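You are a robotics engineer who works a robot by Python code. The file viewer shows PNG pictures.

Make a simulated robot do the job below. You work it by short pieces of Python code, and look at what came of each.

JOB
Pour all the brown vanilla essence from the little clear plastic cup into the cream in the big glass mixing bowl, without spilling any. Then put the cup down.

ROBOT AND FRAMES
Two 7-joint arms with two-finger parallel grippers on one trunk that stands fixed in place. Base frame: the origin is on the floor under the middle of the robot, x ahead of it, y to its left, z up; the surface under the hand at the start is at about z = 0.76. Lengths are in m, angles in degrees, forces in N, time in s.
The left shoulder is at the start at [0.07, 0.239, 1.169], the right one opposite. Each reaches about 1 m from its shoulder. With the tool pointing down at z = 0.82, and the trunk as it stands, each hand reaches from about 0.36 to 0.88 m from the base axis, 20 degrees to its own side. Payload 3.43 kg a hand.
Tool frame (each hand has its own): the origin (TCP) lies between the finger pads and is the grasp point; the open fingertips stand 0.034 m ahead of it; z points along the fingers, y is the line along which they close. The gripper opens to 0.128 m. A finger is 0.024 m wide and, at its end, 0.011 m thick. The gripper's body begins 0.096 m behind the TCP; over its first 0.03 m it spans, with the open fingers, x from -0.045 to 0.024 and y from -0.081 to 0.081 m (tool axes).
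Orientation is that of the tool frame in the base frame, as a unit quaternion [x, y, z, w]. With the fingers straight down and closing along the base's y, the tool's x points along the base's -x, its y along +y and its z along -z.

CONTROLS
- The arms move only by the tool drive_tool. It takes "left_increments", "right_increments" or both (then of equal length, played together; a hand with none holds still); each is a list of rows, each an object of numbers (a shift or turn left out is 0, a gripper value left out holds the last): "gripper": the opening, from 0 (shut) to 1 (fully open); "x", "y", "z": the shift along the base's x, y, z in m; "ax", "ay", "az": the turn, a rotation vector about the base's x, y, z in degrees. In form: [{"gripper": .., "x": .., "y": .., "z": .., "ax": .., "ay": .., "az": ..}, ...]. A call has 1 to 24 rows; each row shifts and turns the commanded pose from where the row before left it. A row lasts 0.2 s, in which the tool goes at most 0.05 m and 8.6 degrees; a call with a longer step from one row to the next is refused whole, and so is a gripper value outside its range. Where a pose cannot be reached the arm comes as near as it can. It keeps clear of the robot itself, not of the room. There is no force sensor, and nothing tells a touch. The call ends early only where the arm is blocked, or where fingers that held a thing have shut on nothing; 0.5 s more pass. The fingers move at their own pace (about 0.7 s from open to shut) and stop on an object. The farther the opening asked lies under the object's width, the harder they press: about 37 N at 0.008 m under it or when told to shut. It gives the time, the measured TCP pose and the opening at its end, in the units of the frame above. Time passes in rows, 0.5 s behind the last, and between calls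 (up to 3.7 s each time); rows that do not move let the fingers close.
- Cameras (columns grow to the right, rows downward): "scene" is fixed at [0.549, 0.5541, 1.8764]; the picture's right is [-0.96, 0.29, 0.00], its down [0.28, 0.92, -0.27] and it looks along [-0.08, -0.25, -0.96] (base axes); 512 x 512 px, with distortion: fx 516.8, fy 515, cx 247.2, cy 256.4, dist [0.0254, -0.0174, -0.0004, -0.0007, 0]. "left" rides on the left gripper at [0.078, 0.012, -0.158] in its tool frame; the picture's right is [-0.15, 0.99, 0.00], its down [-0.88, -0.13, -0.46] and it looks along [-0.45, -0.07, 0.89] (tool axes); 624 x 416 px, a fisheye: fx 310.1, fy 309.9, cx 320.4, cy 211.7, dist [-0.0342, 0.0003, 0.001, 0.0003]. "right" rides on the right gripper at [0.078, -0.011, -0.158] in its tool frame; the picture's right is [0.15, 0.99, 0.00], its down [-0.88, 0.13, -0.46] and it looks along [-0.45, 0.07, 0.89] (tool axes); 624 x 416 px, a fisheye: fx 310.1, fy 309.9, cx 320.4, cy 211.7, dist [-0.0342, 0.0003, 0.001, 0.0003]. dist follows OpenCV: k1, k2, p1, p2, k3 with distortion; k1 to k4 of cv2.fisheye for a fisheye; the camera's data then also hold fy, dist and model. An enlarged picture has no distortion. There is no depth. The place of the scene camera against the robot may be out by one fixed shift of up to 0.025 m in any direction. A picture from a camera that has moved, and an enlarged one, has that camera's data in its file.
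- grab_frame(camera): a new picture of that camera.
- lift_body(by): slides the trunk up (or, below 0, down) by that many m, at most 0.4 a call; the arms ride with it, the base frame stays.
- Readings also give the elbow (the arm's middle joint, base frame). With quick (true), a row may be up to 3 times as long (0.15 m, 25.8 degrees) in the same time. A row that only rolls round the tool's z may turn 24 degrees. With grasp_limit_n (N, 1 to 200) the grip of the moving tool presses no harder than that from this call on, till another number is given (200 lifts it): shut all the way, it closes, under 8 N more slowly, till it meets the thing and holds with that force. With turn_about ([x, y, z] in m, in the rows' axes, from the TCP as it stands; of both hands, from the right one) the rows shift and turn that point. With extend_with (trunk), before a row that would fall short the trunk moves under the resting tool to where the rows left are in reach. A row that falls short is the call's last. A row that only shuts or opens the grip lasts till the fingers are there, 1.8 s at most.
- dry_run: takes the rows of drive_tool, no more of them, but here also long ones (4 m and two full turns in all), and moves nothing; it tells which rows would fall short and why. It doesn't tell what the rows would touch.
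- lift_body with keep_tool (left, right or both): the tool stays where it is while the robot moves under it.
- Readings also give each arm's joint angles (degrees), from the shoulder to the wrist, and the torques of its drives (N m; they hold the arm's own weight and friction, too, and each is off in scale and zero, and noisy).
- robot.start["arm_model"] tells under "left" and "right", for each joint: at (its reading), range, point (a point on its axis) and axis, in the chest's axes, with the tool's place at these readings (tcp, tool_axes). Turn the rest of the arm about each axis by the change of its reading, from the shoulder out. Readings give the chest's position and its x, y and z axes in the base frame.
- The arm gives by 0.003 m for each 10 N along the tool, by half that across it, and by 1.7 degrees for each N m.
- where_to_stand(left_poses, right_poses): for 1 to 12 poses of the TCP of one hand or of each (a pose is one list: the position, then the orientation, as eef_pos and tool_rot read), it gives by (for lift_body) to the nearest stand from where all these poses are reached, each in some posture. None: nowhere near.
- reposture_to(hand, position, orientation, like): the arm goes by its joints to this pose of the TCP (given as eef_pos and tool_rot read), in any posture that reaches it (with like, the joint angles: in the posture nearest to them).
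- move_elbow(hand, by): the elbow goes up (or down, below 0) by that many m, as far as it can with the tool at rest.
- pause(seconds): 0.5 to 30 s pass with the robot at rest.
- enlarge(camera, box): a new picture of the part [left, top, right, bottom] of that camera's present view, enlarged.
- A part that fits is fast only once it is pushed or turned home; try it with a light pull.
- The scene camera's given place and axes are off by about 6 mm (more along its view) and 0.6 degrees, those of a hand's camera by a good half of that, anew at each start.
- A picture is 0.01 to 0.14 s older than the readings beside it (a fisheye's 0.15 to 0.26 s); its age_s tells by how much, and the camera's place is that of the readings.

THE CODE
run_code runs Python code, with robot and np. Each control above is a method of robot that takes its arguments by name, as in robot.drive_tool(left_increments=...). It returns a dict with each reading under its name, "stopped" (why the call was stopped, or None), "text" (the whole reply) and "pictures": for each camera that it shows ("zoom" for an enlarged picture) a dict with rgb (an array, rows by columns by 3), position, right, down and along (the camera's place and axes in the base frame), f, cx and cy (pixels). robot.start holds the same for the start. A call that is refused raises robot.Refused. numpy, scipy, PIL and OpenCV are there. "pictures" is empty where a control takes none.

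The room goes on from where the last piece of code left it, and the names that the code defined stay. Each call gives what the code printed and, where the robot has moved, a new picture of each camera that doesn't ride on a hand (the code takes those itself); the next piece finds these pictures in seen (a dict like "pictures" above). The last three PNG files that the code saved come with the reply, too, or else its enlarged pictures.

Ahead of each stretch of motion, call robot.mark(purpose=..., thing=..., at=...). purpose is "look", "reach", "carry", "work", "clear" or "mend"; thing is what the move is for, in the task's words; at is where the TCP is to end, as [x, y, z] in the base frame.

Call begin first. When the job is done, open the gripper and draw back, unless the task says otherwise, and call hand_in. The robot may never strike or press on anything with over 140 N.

Request:
begin()

```text
The code runs in /workdir/runs/start0.
clock: 0.0
left_eef_pos: [0.4568, 0.5649, 1.2159]
left_tool_rot: [0.001, 1.0, 0.001, 0.0]
left_grip_width: 0.1279
left_joint angles: [110.9, -2.9, 69.1, 93.3, 66.8, 109.2, 81.7]
left_joint torques: [22.46, -1.7, -7.43, -2.78, -0.13, 0.12, -0.07]
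left_elbow: [0.4643, 0.2481, 1.3343]
right_eef_pos: [0.6655, 0.0272, 1.2436]
right_tool_rot: [0.0, 1.0, 0.0, -0.001]
right_grip_width: 0.1282
right_joint angles: [114.7, 0.8, -81.9, 51.8, -74.9, 111.2, -124.4]
right_joint torques: [30.86, 4.33, 8.46, -2.76, 0.67, -0.35, 0.27]
right_elbow: [0.4611, -0.2142, 1.351]
trunk travel left (down, up): [-0.649, 0.291]
chest position: [0.0059, 0.0009, 1.168]
chest axes: [[1.0, 0.0004, -0.0046], [-0.0004, 1.0, -0.0012], [0.0046, 0.0012, 1.0]]
at 0 s; pictures: scene
```

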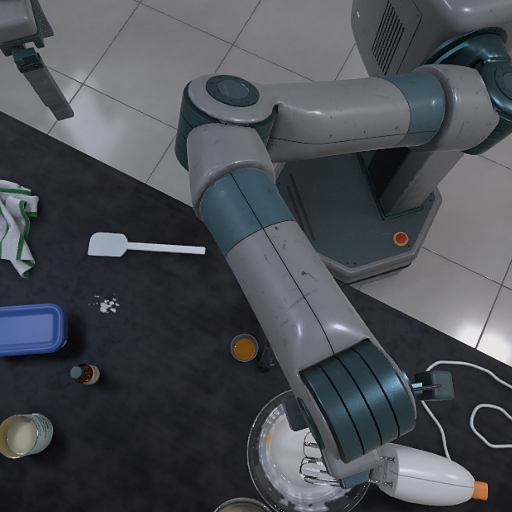

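```python
from PIL import Image
import cv2
print(robot.start.keys())
print(robot.start['arm_model'])
for c in ['left','right']:
    r=robot.grab_frame(camera=c)
    p=r['pictures'][c]
    Image.fromarray(p['rgb']).save(f'{c}0.png')
    print({k:v for k,v in p.items() if k!='rgb'})
    globals()[c+'0']=p
r=robot.enlarge(camera='scene',box=[200,300,412,512])
print(r['text'])
p=r['pictures']['zoom']; Image.fromarray(p['rgb']).save('z0.png');print({k:v for k,v in p.items() if k!='rgb'})
s0=robot.start['pictures']['scene'];print({k:v for k,v in s0.items() if k!='rgb'})
```

```text
dict_keys(['stopped', 'text', 'clock', 'left_eef_pos', 'left_tool_rot', 'left_grip_width', 'left_joint angles', 'left_joint torques', 'left_elbow', 'right_eef_pos', 'right_tool_rot', 'right_grip_width', 'right_joint angles', 'right_joint torques', 'right_elbow', 'trunk travel left (down, up)', 'chest position', 'chest axes', 'pictures', 'arm_model'])
{'left': {'at': [110.88, -2.9, 69.09, 93.33, 66.79, 109.2, 81.67], 'range': [[-66.0, 170.0], [-23.0, 147.0], [-147.0, 147.0], [2.0, 144.0], [-164.0, 164.0], [-115.0, 115.0], [-172.0, 172.0]], 'point': [[0.0646, 0.1619, 0.0009], [0.0646, 0.2381, 0.0009], [0.1843, 0.2315, 0.0472], [0.4609, 0.2467, 0.1667], [0.4762, 0.3474, 0.2146], [0.4444, 0.5611, 0.29], [0.4449, 0.5612, 0.235]], 'axis': [[0.0, -1.0, -0.0012], [-0.3607, -0.0011, 0.9327], [-0.9315, 0.051, -0.3602], [-0.3538, -0.3574, 0.8643], [0.1386, -0.9339, -0.3295], [-0.9896, -0.1438, -0.0086], [-0.0084, -0.0018, 1.0]], 'slides': [False, False, False, False, False, False, False], 'tcp': [0.4464, 0.5616, 0.054], 'tool_axes': [[-1.0, 0.0011, -0.0084], [0.0011, 1.0, 0.0018], [0.0084, 0.0018, -1.0]]}, 'right': {'at': [114.71, 0.8, -81.88, 51.82, -74.87, 111.19, -124.4], 'range': [[-66.0, 170.0], [-23.0,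 147.0], [-147.0, 147.0], [2.0, 144.0], [-164.0, 164.0], [-115.0, 115.0], [-172.0, 172.0]], 'point': [[0.0646, -0.1647, 0.0005], [0.0646, -0.2408, 0.0004], [0.1811, -0.2427, 0.0546], [0.4514, -0.2147, 0.1856], [0.532, -0.1522, 0.2333], [0.6517, 0.0238, 0.3173], [0.6522, 0.0239, 0.2623]], 'axis': [[0.0, -1.0, -0.0012], [0.4222, 0.0011, -0.9065], [0.9064, -0.0145, 0.4221], [-0.4197, -0.1424, 0.8964], [0.5232, 0.7691, 0.3671], [-0.8255, 0.5644, -0.0058], [0.0082, 0.0017, -1.0]], 'slides': [False, False, False, False, False, False, False], 'tcp': [0.6537, 0.0242, 0.0813], 'tool_axes': [[-1.0, -0.0007, -0.0082], [-0.0007, 1.0, 0.0017], [0.0082, 0.0017, -1.0]]}}
{'position': array([0.3809, 0.5757, 1.3757]), 'right': array([ 0.1483,  0.9889, -0.001 ]), 'down': array([ 0.8805, -0.1315,  0.4555]), 'along': array([ 0.4503, -0.0684, -0.8902]), 'f': 310.1, 'cx': 320.4, 'cy': 211.7, 'fy': 309.9, 'dist': array([-0.0342,  0.0003,  0.001 ,  0.0003]), 'model': 'fisheye', 'age_s': 0.219}
{'position': array([0.5863, 0.0154, 1.4009]), 'right': array([-1.464e-01,  9.893e-01, -7.000e-04]), 'down': array([0.8807, 0.1307, 0.4553]), 'along': array([ 0.4505,  0.0661, -0.8904]), 'f': 310.1, 'cx': 320.4, 'cy': 211.7, 'fy': 309.9, 'dist': array([-0.0342,  0.0003,  0.001 ,  0.0003]), 'model': 'fisheye', 'age_s': 0.188}
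2.42 times; it has an f, cx and cy of its own
{'position': array([0.549 , 0.5541, 1.8764]), 'right': array([-0.957 ,  0.2902,  0.    ]), 'down': array([ 0.2798,  0.9225, -0.2659]), 'along': array([-0.0772, -0.2545, -0.964 ]), 'f': 1250.1, 'cx': 113.9, 'cy': -105.7, 'age_s': 0.138}
{'position': array([0.549 , 0.5541, 1.8764]), 'right': array([-0.957 ,  0.2902,  0.    ]), 'down': array([ 0.2798,  0.9225, -0.2659]), 'along': array([-0.0772, -0.2545, -0.964 ]), 'f': 516.8, 'cx': 247.2, 'cy': 256.4, 'fy': 515.0, 'dist': array([ 0.0254, -0.0174, -0.0004, -0.0007,  0.    ]), 'model': 'radial', 'age_s': 0.138}
at 0 s; pictures: left0.png, right0.png, z0.png
```

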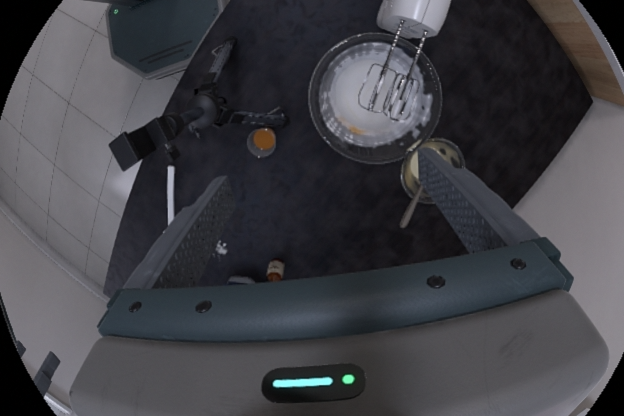

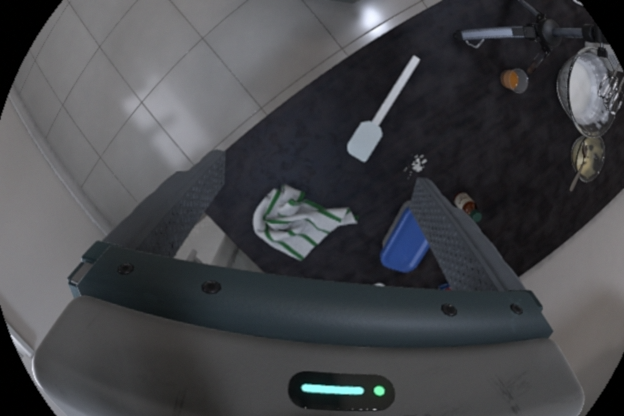

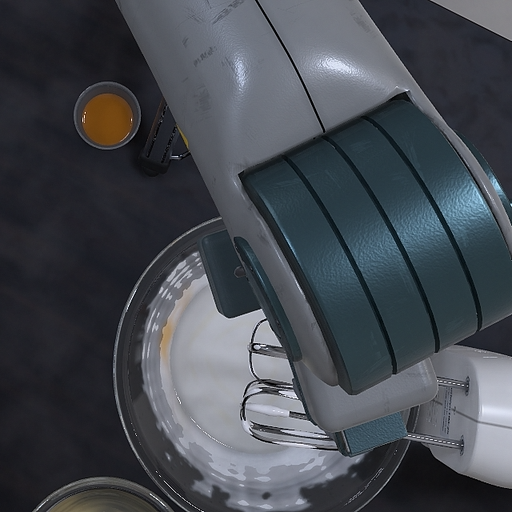

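```python
Z={}
def zoom(cam,box,name):
    r=robot.enlarge(camera=cam,box=box)
    p=r['pictures']['zoom']; Image.fromarray(p['rgb']).save(name+'.png');print(name,p['rgb'].shape,{k:v for k,v in p.items() if k!='rgb'})
    Z[name]=p
    return p
zoom('left',[100,20,310,230],'l_trip')
zoom('left',[285,0,485,210],'l_bowl')
zoom('right',[440,0,624,184],'r_cup')
```

```text
l_trip (624, 624, 3) {'position': array([0.3809, 0.5757, 1.3757]), 'right': array([ 0.1483,  0.9889, -0.001 ]), 'down': array([ 0.8805, -0.1315,  0.4555]), 'along': array([ 0.4503, -0.0684, -0.8902]), 'f': 581.7, 'cx': 643.3, 'cy': 570.4, 'age_s': 0.219}
l_bowl (624, 624, 3) {'position': array([0.3809, 0.5757, 1.3757]), 'right': array([ 0.1483,  0.9889, -0.001 ]), 'down': array([ 0.8805, -0.1315,  0.4555]), 'along': array([ 0.4503, -0.0684, -0.8902]), 'f': 645.7, 'cx': 113.2, 'cy': 627.3, 'age_s': 0.219}
r_cup (624, 624, 3) {'position': array([0.5863, 0.0154, 1.4009]), 'right': array([-1.464e-01,  9.893e-01, -7.000e-04]), 'down': array([0.8807, 0.1307, 0.4553]), 'along': array([ 0.4505,  0.0661, -0.8904]), 'f': 304.4, 'cx': -29.0, 'cy': 652.7, 'age_s': 0.188}
at 0 s; pictures: l_trip.png, l_bowl.png, r_cup.png
```

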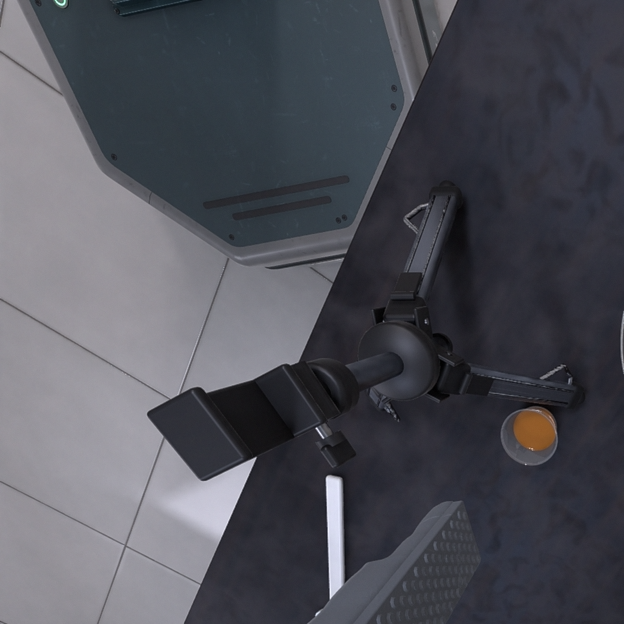

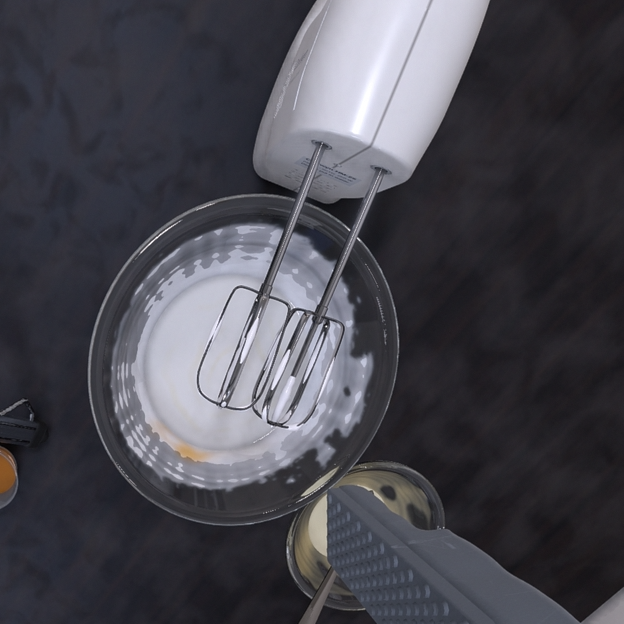

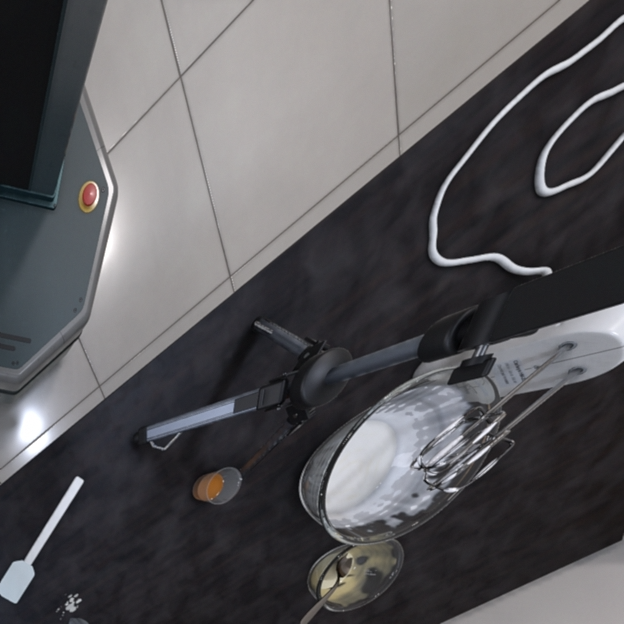

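```python
zoom('left',[227,107,297,177],'l_cup')
zoom('right',[480,46,550,116],'r_cup2')
zoom('scene',[205,308,290,393],'s_cup')
```

```text
l_cup (624, 624, 3) {'position': array([0.3809, 0.5757, 1.3757]), 'right': array([ 0.1483,  0.9889, -0.001 ]), 'down': array([ 0.8805, -0.1315,  0.4555]), 'along': array([ 0.4503, -0.0684, -0.8902]), 'f': 2327.8, 'cx': 779.8, 'cy': 868.7, 'age_s': 0.219}
r_cup2 (624, 624, 3) {'position': array([0.5863, 0.0154, 1.4009]), 'right': array([-1.464e-01,  9.893e-01, -7.000e-04]), 'down': array([0.8807, 0.1307, 0.4553]), 'along': array([ 0.4505,  0.0661, -0.8904]), 'f': 1211.3, 'cx': -722.6, 'cy': 1014.9, 'age_s': 0.188}
s_cup (512, 512, 3) {'position': array([0.549 , 0.5541, 1.8764]), 'right': array([-0.957 ,  0.2902,  0.    ]), 'down': array([ 0.2798,  0.9225, -0.2659]), 'along': array([-0.0772, -0.2545, -0.964 ]), 'f': 3108.9, 'cx': 254.1, 'cy': -311.5, 'age_s': 0.138}
at 0 s; pictures: l_cup.png, r_cup2.png, s_cup.png
```

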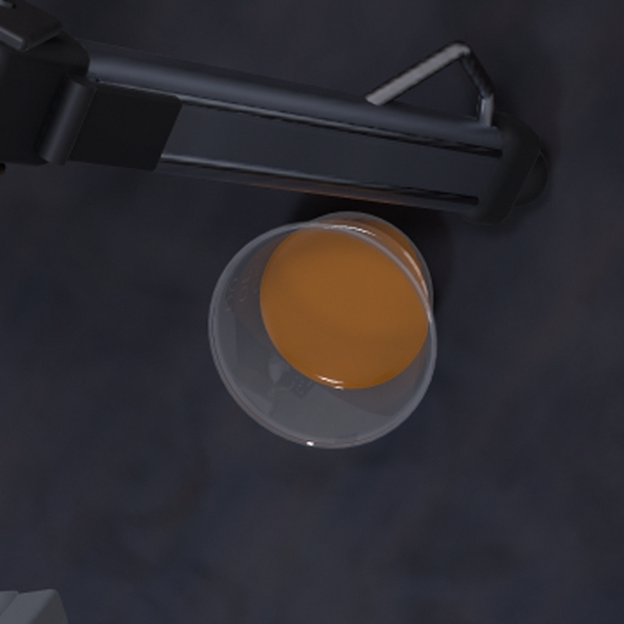

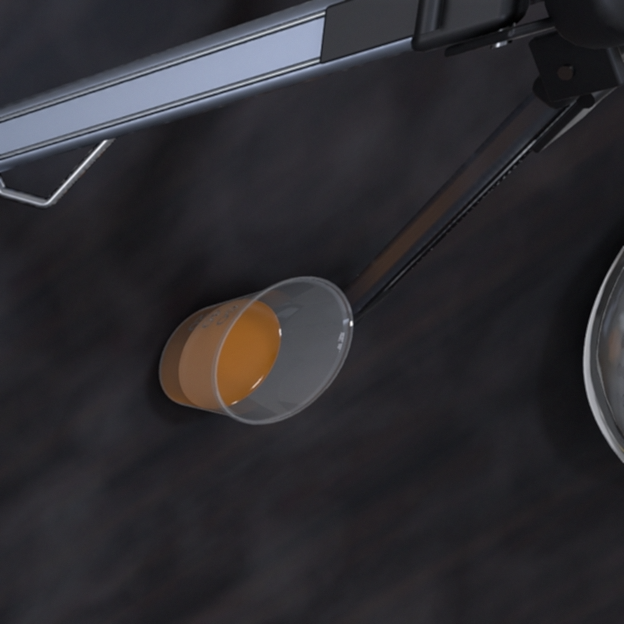

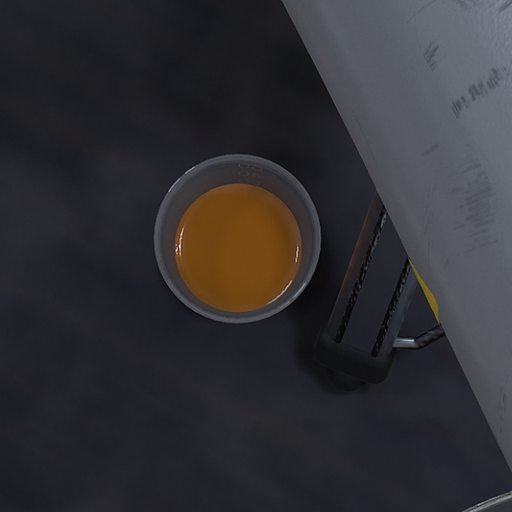

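```python
from scipy.optimize import least_squares
from scipy.spatial.transform import Rotation as R
def camR(p):
    return np.array([p['right'],p['down'],p['along']],float).T
def ray(p,u,v):
    m=p.get('model')
    if m is None:
        d=np.array([(u-p['cx'])/p['f'],(v-p['cy'])/p['f'],1])
    else:
        K=np.array([[p['f'],0,p['cx']],[0,p['fy'],p['cy']],[0,0,1.]])
        pt=np.array([[[u,v]]],float)
        if m=='fisheye': q=cv2.fisheye.undistortPoints(pt,K,np.array(p['dist'],float))
        else: q=cv2.undistortPoints(pt,K,np.array(p['dist'],float))
        d=np.array([q[0,0,0],q[0,0,1],1])
    d=camR(p)@d
    return np.array(p['position'],float),d/np.linalg.norm(d)
def proj(p,X):
    X=np.atleast_2d(X).astype(float)
    c=(X-np.array(p['position']))@camR(p)
    m=p.get('model')
    if m is None:
        return np.c_[p['f']*c[:,0]/c[:,2]+p['cx'],p['f']*c[:,1]/c[:,2]+p['cy']]
    K=np.array([[p['f'],0,p['cx']],[0,p['fy'],p['cy']],[0,0,1.]])
    if m=='fisheye':
        q,_=cv2.fisheye.projectPoints(c.reshape(-1,1,3),np.zeros(3),np.zeros(3),K,np.array(p['dist'],float))
    else:
        q,_=cv2.projectPoints(c.reshape(-1,1,3),np.zeros(3),np.zeros(3),K,np.array(p['dist'],float))
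    return q.reshape(-1,2)
def tri(*obs):
    A=np.zeros((3,3));b=np.zeros(3);rs=[]
    for p,u,v in obs:
        o,d=ray(p,u,v);M=np.eye(3)-np.outer(d,d);A+=M;b+=M@o;rs.append((o,M))
    X=np.linalg.solve(A,b)
    return X.round(4),[round(float(np.linalg.norm(M@(X-o))),4) for o,M in rs]
def onz(p,u,v,z):
    o,d=ray(p,u,v);return (o+d*(z-o[2])/d[2]).round(4)
print('rim',tri((Z['l_cup'],323,335),(Z['r_cup2'],284,350),(Z['s_cup'],237,238)))
print('rim',tri((Z['l_cup'],323,335),(Z['r_cup2'],284,350)))
print('liq',tri((Z['l_cup'],346,305),(Z['r_cup2'],230,352),(Z['s_cup'],238,247)))
print('liq',tri((Z['l_cup'],346,305),(Z['r_cup2'],230,352)))
print('spatula end',tri((Z['l_trip'],334,476),(Z['r_cup'],80,478),(s0,205,250)))
print('spatula end',tri((Z['l_trip'],334,476),(Z['r_cup'],80,478)))
print('foot near robot',tri((Z['l_trip'],447,186),(Z['r_cup'],257,323)))
print('foot right', onz(Z['r_cup'],137,437,0.76))
print('foot cup', tri((Z['l_cup'],530,175),(Z['s_cup'],347,375)))
print('hub',tri((Z['l_trip'],392,363),(Z['r_cup'],331,373)))
print('knob',tri((Z['l_trip'],337,450),(Z['r_cup'],472,369)))
print('beater root1',tri((Z['l_bowl'],322,146),(Z['r_cup'],567,346),))
print('beater root2',tri((Z['l_bowl'],382,171),(Z['r_cup'],577,371),))
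```

```text
rim (array([0.5126, 0.4474, 0.7981]), [0.0079, 0.008, 0.0145])
rim (array([0.5062, 0.4422, 0.805 ]), [0.0007, 0.0007])
liq (array([0.5127, 0.4474, 0.7647]), [0.0076, 0.0082, 0.0143])
liq (array([0.5063, 0.4421, 0.7719]), [0.001, 0.001])
spatula end (array([0.5334, 0.2103, 0.7535]), [0.0066, 0.0075, 0.0136])
spatula end (array([0.5269, 0.2083, 0.758 ]), [0.0005, 0.0005])
foot near robot (array([0.2874, 0.4123, 0.7573]), [0.0009, 0.0009])
foot right [0.4525 0.2863 0.76  ]
foot cup (array([0.4952, 0.4975, 0.7157]), [0.0096, 0.0096])
hub (array([0.4076, 0.3956, 0.9555]), [0.0023, 0.0023])
knob (array([0.4371, 0.404 , 1.0762]), [0.0017, 0.0017])
beater root1 (array([0.3187, 0.7106, 0.8994]), [0.0011, 0.0011])
beater root2 (array([0.3368, 0.7466, 0.8997]), [0.0009, 0.0009])
at 0 s; pictures: none, as the robot has not moved
```

```python
zoom('right',[534,30,624,150],'r_bowl')
zoom('right',[504,0,624,90],'r_top')
zoom('scene',[240,380,400,512],'s_bowl')
```

```text
r_bowl (624, 624, 3) {'position': array([0.5863, 0.0154, 1.4009]), 'right': array([-1.464e-01,  9.893e-01, -7.000e-04]), 'down': array([0.8807, 0.1307, 0.4553]), 'along': array([ 0.4505,  0.0661, -0.8904]), 'f': 329.1, 'cx': -81.9, 'cy': 705.6, 'age_s': 0.188}
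r_top (624, 624, 3) {'position': array([0.5863, 0.0154, 1.4009]), 'right': array([-1.464e-01,  9.893e-01, -7.000e-04]), 'down': array([0.8807, 0.1307, 0.4553]), 'along': array([ 0.4505,  0.0661, -0.8904]), 'f': 376.7, 'cx': -183.9, 'cy': 807.6, 'age_s': 0.188}
s_bowl (512, 512, 3) {'position': array([0.549 , 0.5541, 1.8764]), 'right': array([-0.957 ,  0.2902,  0.    ]), 'down': array([ 0.2798,  0.9225, -0.2659]), 'along': array([-0.0772, -0.2545, -0.964 ]), 'f': 1657.3, 'cx': 22.9, 'cy': -335.2, 'age_s': 0.138}
at 0 s; pictures: r_bowl.png, r_top.png, s_bowl.png
```

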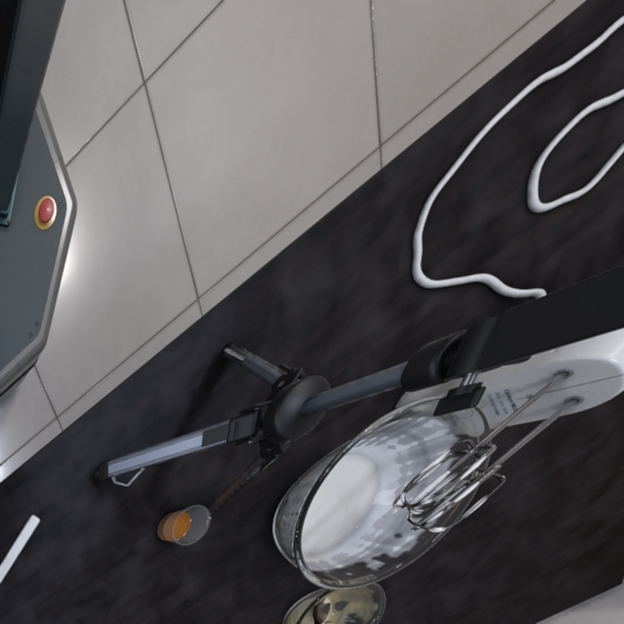

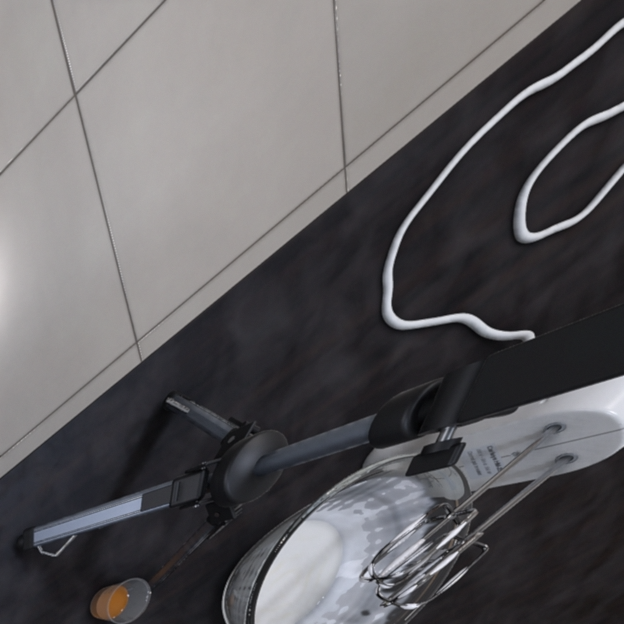

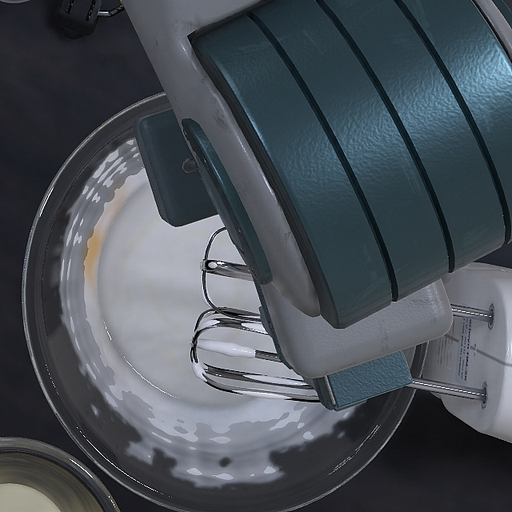

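```python
def fitcirc(obs,x0,fixz=None):
    def res(x):
        out=[]
        for p,pts in obs:
            for u,v in pts:
                z=x[2] if fixz is None else fixz
                o,d=ray(p,u,v);X=o+d*(z-o[2])/d[2]
                out.append(np.hypot(X[0]-x[0],X[1]-x[1])-x[3])
        return np.array(out)
    s=least_squares(res,x0);return s.x.round(4),np.abs(s.fun).max().round(4)
print('cup rim',fitcirc([(Z['l_cup'],[(209,330),(325,447),(437,345),(320,222),(240,255),(242,411),(406,414)]),(Z['r_cup2'],[(215,380),(260,424),(353,320),(305,277),(245,305),(325,392)])],[.5,.44,.8,.025]))
print('cup base',fitcirc([(Z['l_cup'],[(350,211),(400,226),(428,265),(320,216)]),(Z['r_cup2'],[(159,372),(166,396),(180,405),(170,338),(195,313)])],[.5,.44,.76,.02]))
print('cup base z',fitcirc([(Z['l_cup'],[(350,211),(400,226),(428,265),(320,216)]),(Z['r_cup2'],[(159,372),(166,396),(180,405),(170,338),(195,313)])],[.5,.44,.76,.02],0.757))
print('liq',fitcirc([(Z['l_cup'],[(260,300),(345,388),(284,362),(400,368),(280,245)]),(Z['r_cup2'],[(279,335),(262,380),(235,402),(258,301),(179,372),(195,330)])],[.5,.44,.77,.02]))
print('bowl',fitcirc([(Z['l_bowl'],[(88,370),(230,525),(399,345),(255,194),(135,255),(130,480),(345,470),(350,235)]),(Z['r_cup'],[(323,497),(365,544),(337,532),(343,445),(385,398),(440,370),(420,530)])],[.45,.65,.87,.11]))
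print('bowl scene',fitcirc([(Z['s_bowl'],[(22,290),(165,92),(60,170),(60,420),(180,504),(330,490),(410,400)])],[.45,.65,.87,.11],0.87))
for z in [1.1,1.15,1.18,1.2,1.22]:
    print(z,[onz(Z['l_trip'],u,v,z) for u,v in [(148,412),(195,388),(250,455),(203,480)]])
print('beater tips',tri((Z['l_bowl'],222,406),(Z['r_cup'],416,465)),tri((Z['l_bowl'],280,425),(Z['r_cup'],428,480)))
for u,v in [(222,406),(280,425),(197,385),(236,288),(343,322),(312,415)]: print(onz(Z['l_bowl'],u,v,0.9))
print('foot',onz(Z['l_cup'],530,175,0.765),onz(Z['l_cup'],500,225,0.77),onz(Z['l_cup'],545,175,0.76))
print('leg hinge',tri((Z['l_cup'],10,100),(Z['r_cup2'],575,75)))
print('leg clamp edge',tri((Z['l_cup'],156,170),(Z['r_cup2'],535,152)))
print('small bowl',fitcirc([(Z['l_bowl'],[(287,540),(370,461),(443,520),(305,592),(420,477)]),(Z['r_cup'],[(404,555),(345,610),(322,590),(385,590),(345,553)])],[.58,.72,.82,.06]))
```

```text
cup rim (array([0.5069, 0.442 , 0.8052, 0.028 ]), np.float64(0.0013))
cup base (array([0.507 , 0.4424, 0.7554, 0.0206]), np.float64(0.0003))
cup base z (array([0.507 , 0.4421, 0.76  , 0.0211]), np.float64(0.0005))
liq (array([0.507 , 0.4413, 0.7727, 0.0215]), np.float64(0.0008))
bowl (array([0.4473, 0.6614, 0.8639, 0.1139]), np.float64(0.0054))
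bowl scene (array([0.4651, 0.6772, 0.8745, 0.1157]), np.float64(0.0019))
1.1 [array([0.4038, 0.3378, 1.1   ]), array([0.3969, 0.3649, 1.1   ]), array([0.4302, 0.3757, 1.1   ]), array([0.4387, 0.347 , 1.1   ])]
1.15 [array([0.3997, 0.3809, 1.15  ]), array([0.394 , 0.4031, 1.15  ]), array([0.4213, 0.4119, 1.15  ]), array([0.4282, 0.3885, 1.15  ])]
1.18 [array([0.3972, 0.4068, 1.18  ]), array([0.3923, 0.4261, 1.18  ]), array([0.4159, 0.4337, 1.18  ]), array([0.4219, 0.4134, 1.18  ])]
1.2 [array([0.3955, 0.4241, 1.2   ]), array([0.3911, 0.4414, 1.2   ]), array([0.4123, 0.4482, 1.2   ]), array([0.4177, 0.43  , 1.2   ])]
1.22 [array([0.3938, 0.4413, 1.22  ]), array([0.3899, 0.4566, 1.22  ]), array([0.4088, 0.4627, 1.22  ]), array([0.4135, 0.4466, 1.22  ])]
beater tips (array([0.4569, 0.6403, 0.8915]), [0.0045, 0.0045]) (array([0.4733, 0.6798, 0.8884]), [0.0084, 0.0084])
[0.4598 0.6408 0.9   ]
[0.4789 0.6808 0.9   ]
[0.4433 0.6247 0.9   ]
[0.3876 0.6552 0.9   ]
[0.4182 0.7244 0.9   ]
[0.4753 0.7034 0.9   ]
foot [0.4833 0.4951 0.765 ] [0.4936 0.4857 0.77  ] [0.4847 0.4983 0.76  ]
leg hinge (array([0.4315, 0.4187, 0.9105]), [0.0013, 0.0013])
leg clamp edge (array([0.4491, 0.4362, 0.8899]), [0.0011, 0.0011])
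small bowl (array([0.6084, 0.7713, 0.8166, 0.069 ]), np.float64(0.0018))
at 0 s; pictures: none, as the robot has not moved
```

```python
zoom('scene',[0,0,130,130],'s_grip')
zoom('left',[305,30,445,170],'l_bowl2')
zoom('right',[556,50,624,135],'r_bowl2')
print('bottle',tri((left0,276,268),(right0,463,200)),onz(s0,85,375,0.8))
print('box',onz(s0,66,310,0.8),onz(s0,66,350,0.8),'tin',onz(s0,20,436,0.83),'spat',onz(s0,90,243,0.76))
def toolR(psi,phi):
    psi,phi=np.radians([psi,phi]);h=np.array([np.cos(psi),np.sin(psi),0]);up=np.array([0,0,1.])
    z=np.cos(phi)*h-np.sin(phi)*up;x=np.cos(phi)*up+np.sin(phi)*h
    return R.from_matrix(np.c_[x,np.cross(z,x),z])
R0=R.from_quat(robot.start['left_tool_rot']);P0=np.array(robot.start['left_eef_pos'])
rv=(toolR(142,30)*R0.inv()).as_rotvec(degrees=True);d=np.array([0.58,0.385,0.86])-P0
r=robot.dry_run(left_increments=[dict(x=d[0],y=d[1],z=d[2],ax=rv[0],ay=rv[1],az=rv[2])])
print(r)
```

```text
s_grip (512, 512, 3) {'position': array([0.549 , 0.5541, 1.8764]), 'right': array([-0.957 ,  0.2902,  0.    ]), 'down': array([ 0.2798,  0.9225, -0.2659]), 'along': array([-0.0772, -0.2545, -0.964 ]), 'f': 2042.9, 'cx': 970.9, 'cy': 1009.9, 'age_s': 0.138}
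l_bowl2 (624, 624, 3) {'position': array([0.3809, 0.5757, 1.3757]), 'right': array([ 0.1483,  0.9889, -0.001 ]), 'down': array([ 0.8805, -0.1315,  0.4555]), 'along': array([ 0.4503, -0.0684, -0.8902]), 'f': 1051.7, 'cx': 79.3, 'cy': 766.2, 'age_s': 0.219}
r_bowl2 (624, 624, 3) {'position': array([0.5863, 0.0154, 1.4009]), 'right': array([-1.464e-01,  9.893e-01, -7.000e-04]), 'down': array([0.8807, 0.1307, 0.4553]), 'along': array([ 0.4505,  0.0661, -0.8904]), 'f': 343.9, 'cx': -113.7, 'cy': 737.4, 'age_s': 0.188}
bottle (array([0.8221, 0.3984, 0.7741]), [0.0006, 0.0006]) [0.8495 0.4139 0.8   ]
box [0.8596 0.2717 0.8   ] [0.8762 0.3534 0.8   ] tin [0.9825 0.4932 0.83  ] spat [0.7891 0.1267 0.76  ]
{'stopped': None, 'text': 'every row is in reach', 'every row is in reach': '', 'pictures': {}}
at 0 s; pictures: scene, s_grip.png, l_bowl2.png, r_bowl2.png
```

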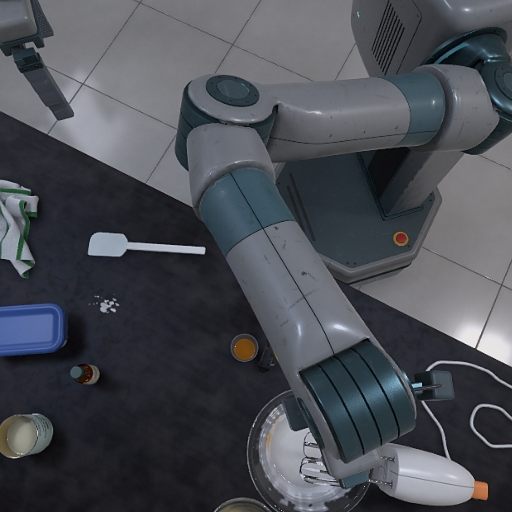

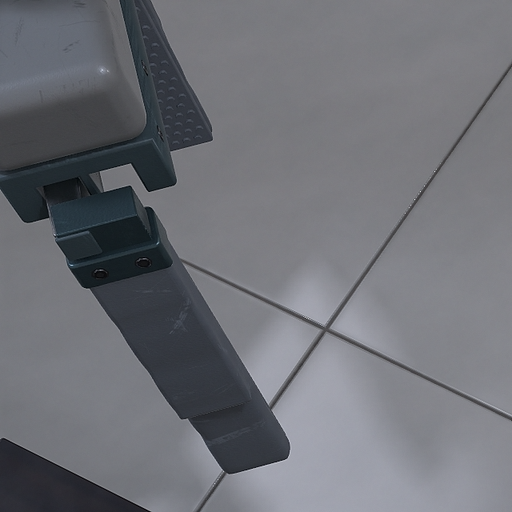

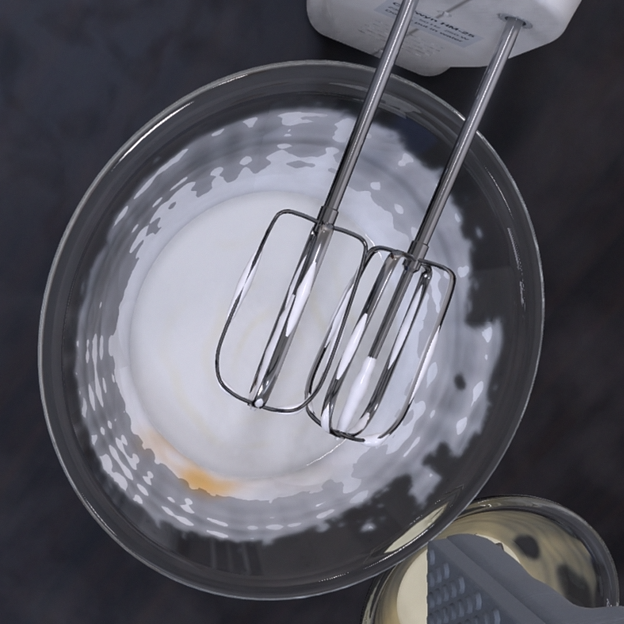

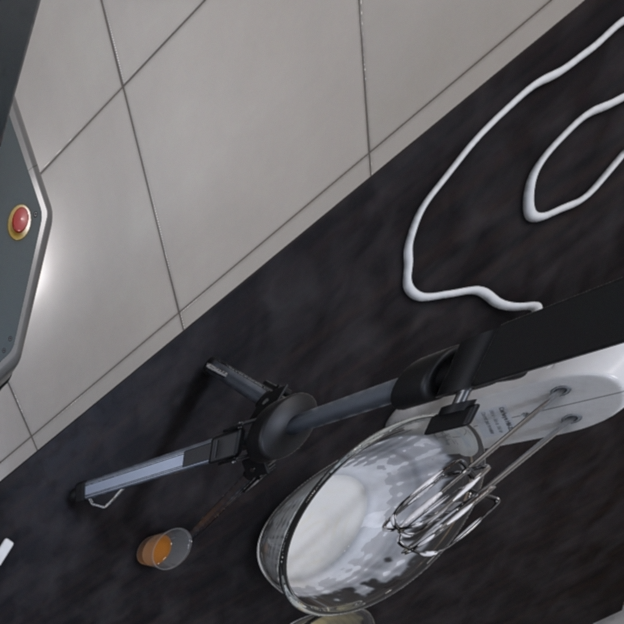

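```python
cream=[(Z['l_bowl2'],[(131,335),(150,268),(200,215),(265,191),(150,412),(200,462),(270,477),(340,450)]),(Z['r_bowl2'],[(345,474),(365,492),(364,525),(340,562),(310,579),(325,483)])]
print('cream',fitcirc(cream,[.45,.66,.79,.075]))
print('rim',fitcirc([(Z['l_bowl2'],[(38,350),(270,600),(545,300),(310,60),(110,160),(105,525),(450,520),(480,135)]),(Z['r_bowl2'],[(279,565),(292,601),(330,615),(305,500),(360,440),(380,602)])],[.45,.65,.87,.11]))
def shifted(p,s):
    q=dict(p);q['position']=np.array(p['position'])+s;return q
pairs=[(Z['s_cup'],(237,238),[0.5069,0.442,0.8052]),(s0,(205,250),[0.5269,0.2083,0.758]),(Z['s_bowl'],(492,315),[0.3187,0.7106,0.8994]),(Z['s_bowl'],(484,394),[0.3368,0.7466,0.8997])]
for p,uv,X in pairs: print(np.array(X)-onz(p,*uv,X[2]))
SH=np.array([-0.017,-0.015,0])
sb=shifted(Z['s_bowl'],SH)
print('beater tips',onz(sb,203,265,0.9),onz(sb,192,345,0.9),onz(sb,215,235,0.9))
print(onz(Z['l_bowl2'],256,408,0.9),onz(Z['l_bowl2'],345,440,0.9),onz(Z['l_bowl2'],218,385,0.9))
print('cream scene',fitcirc([(sb,[(97,270),(110,335),(165,395),(125,205),(135,372)])],[.45,.66,.79,.075],0.79))
am=robot.start['arm_model']['left']
AT=np.array(am['at']);RG=np.array(am['range']);PT=np.array(am['point']);AX=np.array(am['axis']);AX/=np.linalg.norm(AX,axis=1)[:,None]
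CP=np.array(robot.start['chest position']);CA=np.array(robot.start['chest axes']).T
def fk(q,cp=None):
    cp=CP if cp is None else cp
    M=np.eye(3);t=np.zeros(3);pts=[]
    for i in range(7):
        pts.append(M@PT[i]+t)
        Ri=R.from_rotvec(AX[i]*np.radians(q[i]-AT[i])).as_matrix()
        t=t+M@(PT[i]-Ri@PT[i]);M=M@Ri
    p=M@np.array(am['tcp'])+t;T=M@np.array(am['tool_axes']).T
    return cp+CA@p,R.from_matrix(CA@T),cp+np.array(pts)@CA.T
p,r_,pts=fk(AT);print(p,r_.as_quat(),pts)
```

```text
cream (array([0.4493, 0.6647, 0.7841, 0.0701]), np.float64(0.0046))
rim (array([0.4472, 0.6625, 0.8573, 0.1156]), np.float64(0.0038))
[-0.0183 -0.0135  0.    ]
[-0.0191 -0.0086  0.    ]
[-0.0124 -0.0169  0.    ]
[-0.0131 -0.0172  0.    ]
beater tips [0.4585 0.6414 0.9   ] [0.4774 0.679  0.9   ] [0.447  0.6284 0.9   ]
[0.4607 0.6406 0.9   ] [0.4799 0.6782 0.9   ] [0.4488 0.6251 0.9   ]
cream scene (array([0.4488, 0.6646, 0.7879, 0.07  ]), np.float64(0.0007))
[0.45232376 0.56274336 1.21927264] [3.49536559e-04 9.99998089e-01 2.99557883e-04 1.90006111e-03] [[0.07043938 0.16282692 1.16840856]
 [0.0704089  0.23902692 1.16831712]
 [0.19032452 0.23253036 1.21407442]
 [0.46746814 0.2479844  1.33228382]
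 [0.4829482  0.348748   1.3799926 ]
 [0.45140956 0.56252576 1.45528244]
 [0.45165652 0.56255996 1.40028002]]
at 0 s; pictures: none, as the robot has not moved
```

```python
TAB=0.757;CUP=np.array([0.507,0.442,TAB]);CH=0.048;RR=0.028;RB=0.0206
DP=P0-fk(AT)[0]
def fk2(q,dz=0):
    p,r,pts=fk(q,CP+[0,0,dz]);return p+DP,r,pts
def ik(q,p,r,dz=0,w=None):
    q=np.array(q,float)
    for it in range(30):
        p0,r0,_=fk2(q,dz);e=np.r_[p-p0,0.3*(r*r0.inv()).as_rotvec()]
        if np.linalg.norm(e)<2e-4:break
        J=np.zeros((6,7))
        for i in range(7):
            qq=q.copy();qq[i]+=0.1;p1,r1,_=fk2(qq,dz);J[:,i]=np.r_[p1-p0,0.3*(r1*r0.inv()).as_rotvec()]/np.radians(0.1)
        free=np.ones(7)
        for k in range(3):
            Jf=J*free
            dq=np.degrees(Jf.T@np.linalg.solve(Jf@Jf.T+1e-5*np.eye(6),e))
            bad=((q+dq<RG[:,0]+1)&(dq<0))|((q+dq>RG[:,1]-1)&(dq>0))
            if not bad.any():break
            free[bad]=0
        q+=dq*min(1,10/np.abs(dq).max())
    return q,np.linalg.norm(e)
def seg(a,b,n):return np.linspace(a,b,n)
th=np.linspace(0,2*np.pi,90)
OB={'column':(seg([.408,.396,.9],[.41,.397,1.14],30),.025),'hub':(np.array([[.408,.396,.93]]),.04),'knob':(np.array([[.437,.404,1.076]]),.02),
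'leg':(seg([.428,.42,.91],[.483,.493,.765],40),.013),'leg2':(seg([.42,.365,.91],[.4525,.286,.765],30),.014),
'bowl':(np.c_[.448+.115*np.cos(th),.662+.115*np.sin(th),0*th+.86],.004),
'beat1':(seg([.40,.67,.9],[.445,.648,.9],10),.023),'beat2':(seg([.42,.707,.9],[.463,.686,.9],10),.023),
'mixer':(seg([.30,.741,.89],[.18,.80,.89],15),.048),'bottle':(seg([.825,.399,.76],[.825,.399,.83],10),.018),
'sbowl':(np.c_[.608+.069*np.cos(th),.771+.069*np.sin(th),0*th+.817],.004)}
def grid(*a):return np.array(np.meshgrid(*a)).reshape(3,-1).T
def parts(q,dz,w):
    p,r,pts=fk2(q,dz);L=np.linspace
    fing=np.array([[x,s*(w/2+f*(0.011+(0.034-z)*0.1)),z] for x in(-.012,0,.012) for s in(-1,1) for f in(0,1) for z in L(-.096,.034,14)])
    return {'upper':(seg(pts[1],pts[3],25),.055),'elbow':(pts[3:4],.072),'fore':(seg(pts[3],pts[5],20),.056),'wrist':(pts[5:6],.062),
     'hand':(seg(pts[5],p+r.apply([0,0,-.15]),8),.045),'body':(p+r.apply(grid(L(-.045,.024,5),L(-.081,.081,11),L(-.15,-.096,4))),0),
     'cam':(p+r.apply(grid(L(.06,.105,3),L(-.015,.035,3),L(-.19,-.145,3))),0),'fing':(p+r.apply(fing),0)},pts
from scipy.spatial.distance import cdist
def clear(q,dz,w,n=2):
    P,pts=parts(q,dz,w);out=[]
    for a,(A,ra) in P.items():
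        for b,(B,rb) in OB.items(): out.append((round(float(cdist(A,B).min()-ra-rb),3),a,b))
        out.append((round(float(A[:,2].min()-ra-TAB),3),a,'table'))
    out.sort();arm=[o for o in out if o[1] in('upper','elbow','fore','wrist')]
    return [o for o in out if o not in arm][:n]+arm[:1],pts
def ss(s):s=np.clip(s,0,1);return s*s*(3-2*s)
PHI=27;PSI=140
def graspP(phi=PHI,psi=PSI,c=None,h=0.028,back=0.015):
    c=CUP if c is None else c
    return c+[0,0,h]-toolR(psi,phi).apply([0,0,back])
def sim(path,q,dz,w,every=2,n=1):
    for i,(p,r) in enumerate(path):
        q,e=ik(q,p,r,dz)
        if i%every==every-1 or i==len(path)-1 or e>1e-3:
            c,pts=clear(q,dz,w,n);print(i,p.round(3),q.round().astype(int),'E',pts[3].round(2),'ERR%.3f'%e if e>1e-3 else '',c)
    return q
G=graspP();RGR=toolR(PSI,PHI);hd=lambda a:np.array([np.cos(np.radians(a)),np.sin(np.radians(a)),0])
PRE=G-0.075*hd(PSI)+[0,0,0.05]
def bez(P,s):
    P=[np.array(x,float) for x in P]
    while len(P)>1:P=[a+(b-a)*s for a,b in zip(P[:-1],P[1:])]
    return P[0]
N=18
app=[(bez([P0,[0.56,0.55,1.10],[0.62,0.42,0.95],PRE],ss(k/N)),toolR(180+(PSI-180)*ss(k/N*1.2),90+(PHI-90)*ss((k/N-0.3)/0.7))) for k in range(1,N+1)]
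q1=sim(app,AT,0,0.1)
q2=sim([(PRE+(G-PRE)*k/4,RGR) for k in range(1,5)],q1,0,0.078,n=3)
LIPT=RGR.inv().apply(CUP+RR*hd(PSI)+[0,0,CH]-G);print(LIPT)
def lippose(lip,psi,t):
    r=toolR(psi,PHI+t);return np.array(lip)-r.apply(LIPT),r
L0=CUP+RR*hd(PSI)+[0,0,CH]
car=[lippose(bez([L0,L0+[.03,-.025,.09],[.52,.43,.97],[.495,.60,.94]],ss(k/14)),PSI,15*ss((k/14-.5)*2)) for k in range(1,15)]
q3=sim(car,q2,0,0.053)
pour=[lippose([.495-.007*ss((t-15)/40),.60+.015*ss((t-15)/40),.94-.04*ss((t-15)/45)],PSI+25*ss((t-15)/50),t) for t in range(20,116,5)]
q4=sim(pour,q3,0,0.053,n=2)
```

```text
1 [0.467 0.563 1.204] [110  -3  70  93  68 109  81] E [0.47 0.24 1.32]  [(0.093, 'fing', 'column'), (0.135, 'upper', 'column')]
3 [0.494 0.554 1.171] [107  -5  73  93  71 107  79] E [0.48 0.23 1.3 ]  [(0.092, 'fing', 'column'), (0.131, 'upper', 'column')]
5 [0.527 0.534 1.12 ] [103  -8  76  94  76 104  77] E [0.49 0.21 1.27]  [(0.078, 'fing', 'knob'), (0.118, 'fore', 'column')]
7 [0.559 0.501 1.059] [ 96 -13  79  92  77 101  77] E [0.49 0.17 1.22]  [(0.077, 'fing', 'knob'), (0.104, 'fore', 'column')]
9 [0.581 0.463 0.993] [ 88 -19  78  87  74  98  80] E [0.49 0.13 1.16]  [(0.091, 'fing', 'hub'), (0.12, 'fore', 'column')]
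11 [0.59  0.428 0.933] [ 72 -21  64  80  75 104  83] E [0.46 0.11 1.06]  [(0.084, 'fing', 'hub'), (0.148, 'fore', 'knob')]
13 [0.587 0.403 0.885] [ 62 -22  54  72  74 107  89] E [0.44 0.11 0.99]  [(0.085, 'fing', 'leg2'), (0.163, 'elbow', 'table')]
15 [0.579 0.389 0.853] [ 58 -21  53  64  69 109  95] E [0.43 0.11 0.97]  [(0.068, 'fing', 'table'), (0.137, 'elbow', 'table')]
17 [0.575 0.385 0.842] [ 56 -21  52  60  67 111  98] E [0.42 0.11 0.96]  [(0.059, 'fing', 'table'), (0.127, 'elbow', 'table')]
1 [0.546 0.409 0.817] [ 52 -21  53  67  68 107  96] E [0.41 0.11 0.93]  [(0.034, 'fing', 'table'), (0.057, 'fing', 'leg'), (0.063, 'body', 'table'), (0.103, 'elbow', 'table')]
3 [0.517 0.433 0.792] [ 48 -21  54  71  69 103  94] E [0.39 0.11 0.91]  [(0.009, 'fing', 'table'), (0.025, 'fing', 'leg'), (0.038, 'body', 'table'), (0.081, 'elbow', 'table')]
[3.05318645e-02 2.45167646e-17 3.08683727e-02]
1 [0.522 0.429 0.807] [ 49 -21  53  72  68 103  93] E [0.39 0.11 0.92]  [(0.023, 'fing', 'table'), (0.088, 'elbow', 'table')]
3 [0.532 0.422 0.843] [ 52 -22  52  73  66 105  90] E [0.4  0.1  0.93]  [(0.032, 'fing', 'leg'), (0.104, 'elbow', 'table')]
5 [0.541 0.423 0.886] [ 55 -22  51  74  63 106  86] E [0.42 0.1  0.95]  [(0.039, 'fing', 'leg'), (0.122, 'elbow', 'table')]
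7 [0.543 0.444 0.92 ] [ 58 -20  51  76  62 106  81] E [0.43 0.12 0.97]  [(0.048, 'fing', 'leg'), (0.136, 'elbow', 'table')]
9 [0.539 0.491 0.937] [ 61 -16  53  79  66 102  76] E [0.44 0.14 0.98]  [(0.063, 'fing', 'bowl'), (0.129, 'fore', 'knob')]
11 [0.532 0.546 0.94 ] [ 63 -12  56  80  71  99  72] E [0.46 0.18 0.99]  [(0.045, 'fing', 'bowl'), (0.089, 'fore', 'knob')]
13 [0.528 0.572 0.938] [64 -9 57 80 74 98 70] E [0.46 0.2  1.  ]  [(0.042, 'fing', 'bowl'), (0.071, 'fore', 'knob')]
1 [0.528 0.576 0.94 ] [68 -8 61 83 79 99 68] E [0.47 0.21 1.02]  [(0.042, 'fing', 'bowl'), (0.061, 'fing', 'beat1'), (0.055, 'fore', 'knob')]
3 [0.527 0.586 0.936] [ 72  -5  65  83  84 102  70] E [0.48 0.23 1.05]  [(0.037, 'fing', 'bowl'), (0.055, 'fing', 'beat1'), (0.037, 'fore', 'knob')]
5 [0.524 0.597 0.93 ] [ 75  -2  70  85  90 103  74] E [0.49 0.26 1.07]  [(0.03, 'fing', 'bowl'), (0.049, 'fing', 'beat1'), (0.02, 'fore', 'knob')]
7 [0.521 0.605 0.928] [ 77   0  74  89  96 104  75] E [0.49 0.27 1.08]  [(0.029, 'fing', 'bowl'), (0.044, 'fing', 'beat2'), (0.008, 'fore', 'knob')]
9 [0.516 0.607 0.932] [ 79   1  77  95 102 104  72] E [0.49 0.28 1.1 ]  [(0.034, 'fing', 'bowl'), (0.043, 'fing', 'beat2'), (0.001, 'fore', 'knob')]
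11 [0.511 0.609 0.937] [ 82   2  81 101 108 106  66] E [0.49 0.29 1.11]  [(0.039, 'fing', 'bowl'), (0.042, 'fing', 'beat2'), (-0.009, 'fore', 'column')]
13 [0.504 0.611 0.94 ] [ 84   4  85 105 114 109  60] E [0.49 0.3  1.12]  [(0.039, 'fing', 'beat2'), (0.042, 'fing', 'beat1'), (-0.022, 'fore', 'column')]
15 [0.497 0.613 0.942] [ 86   7  90 109 120 112  55] E [0.49 0.33 1.14]  [(0.036, 'fing', 'beat2'), (0.038, 'fing', 'beat1'), (-0.031, 'fore', 'column')]
17 [0.49  0.614 0.943] [ 91  11  98 111 121 112  46] E [0.48 0.35 1.17]  [(0.032, 'fing', 'beat2'), (0.033, 'fing', 'beat1'), (-0.029, 'fore', 'column')]
19 [0.483 0.616 0.943] [ 97  17 107 112 122 113  37] E [0.47 0.39 1.21]  [(0.026, 'fing', 'beat2'), (0.027, 'fing', 'beat1'), (-0.013, 'upper', 'column')]
at 0 s; pictures: none, as the robot has not moved
```

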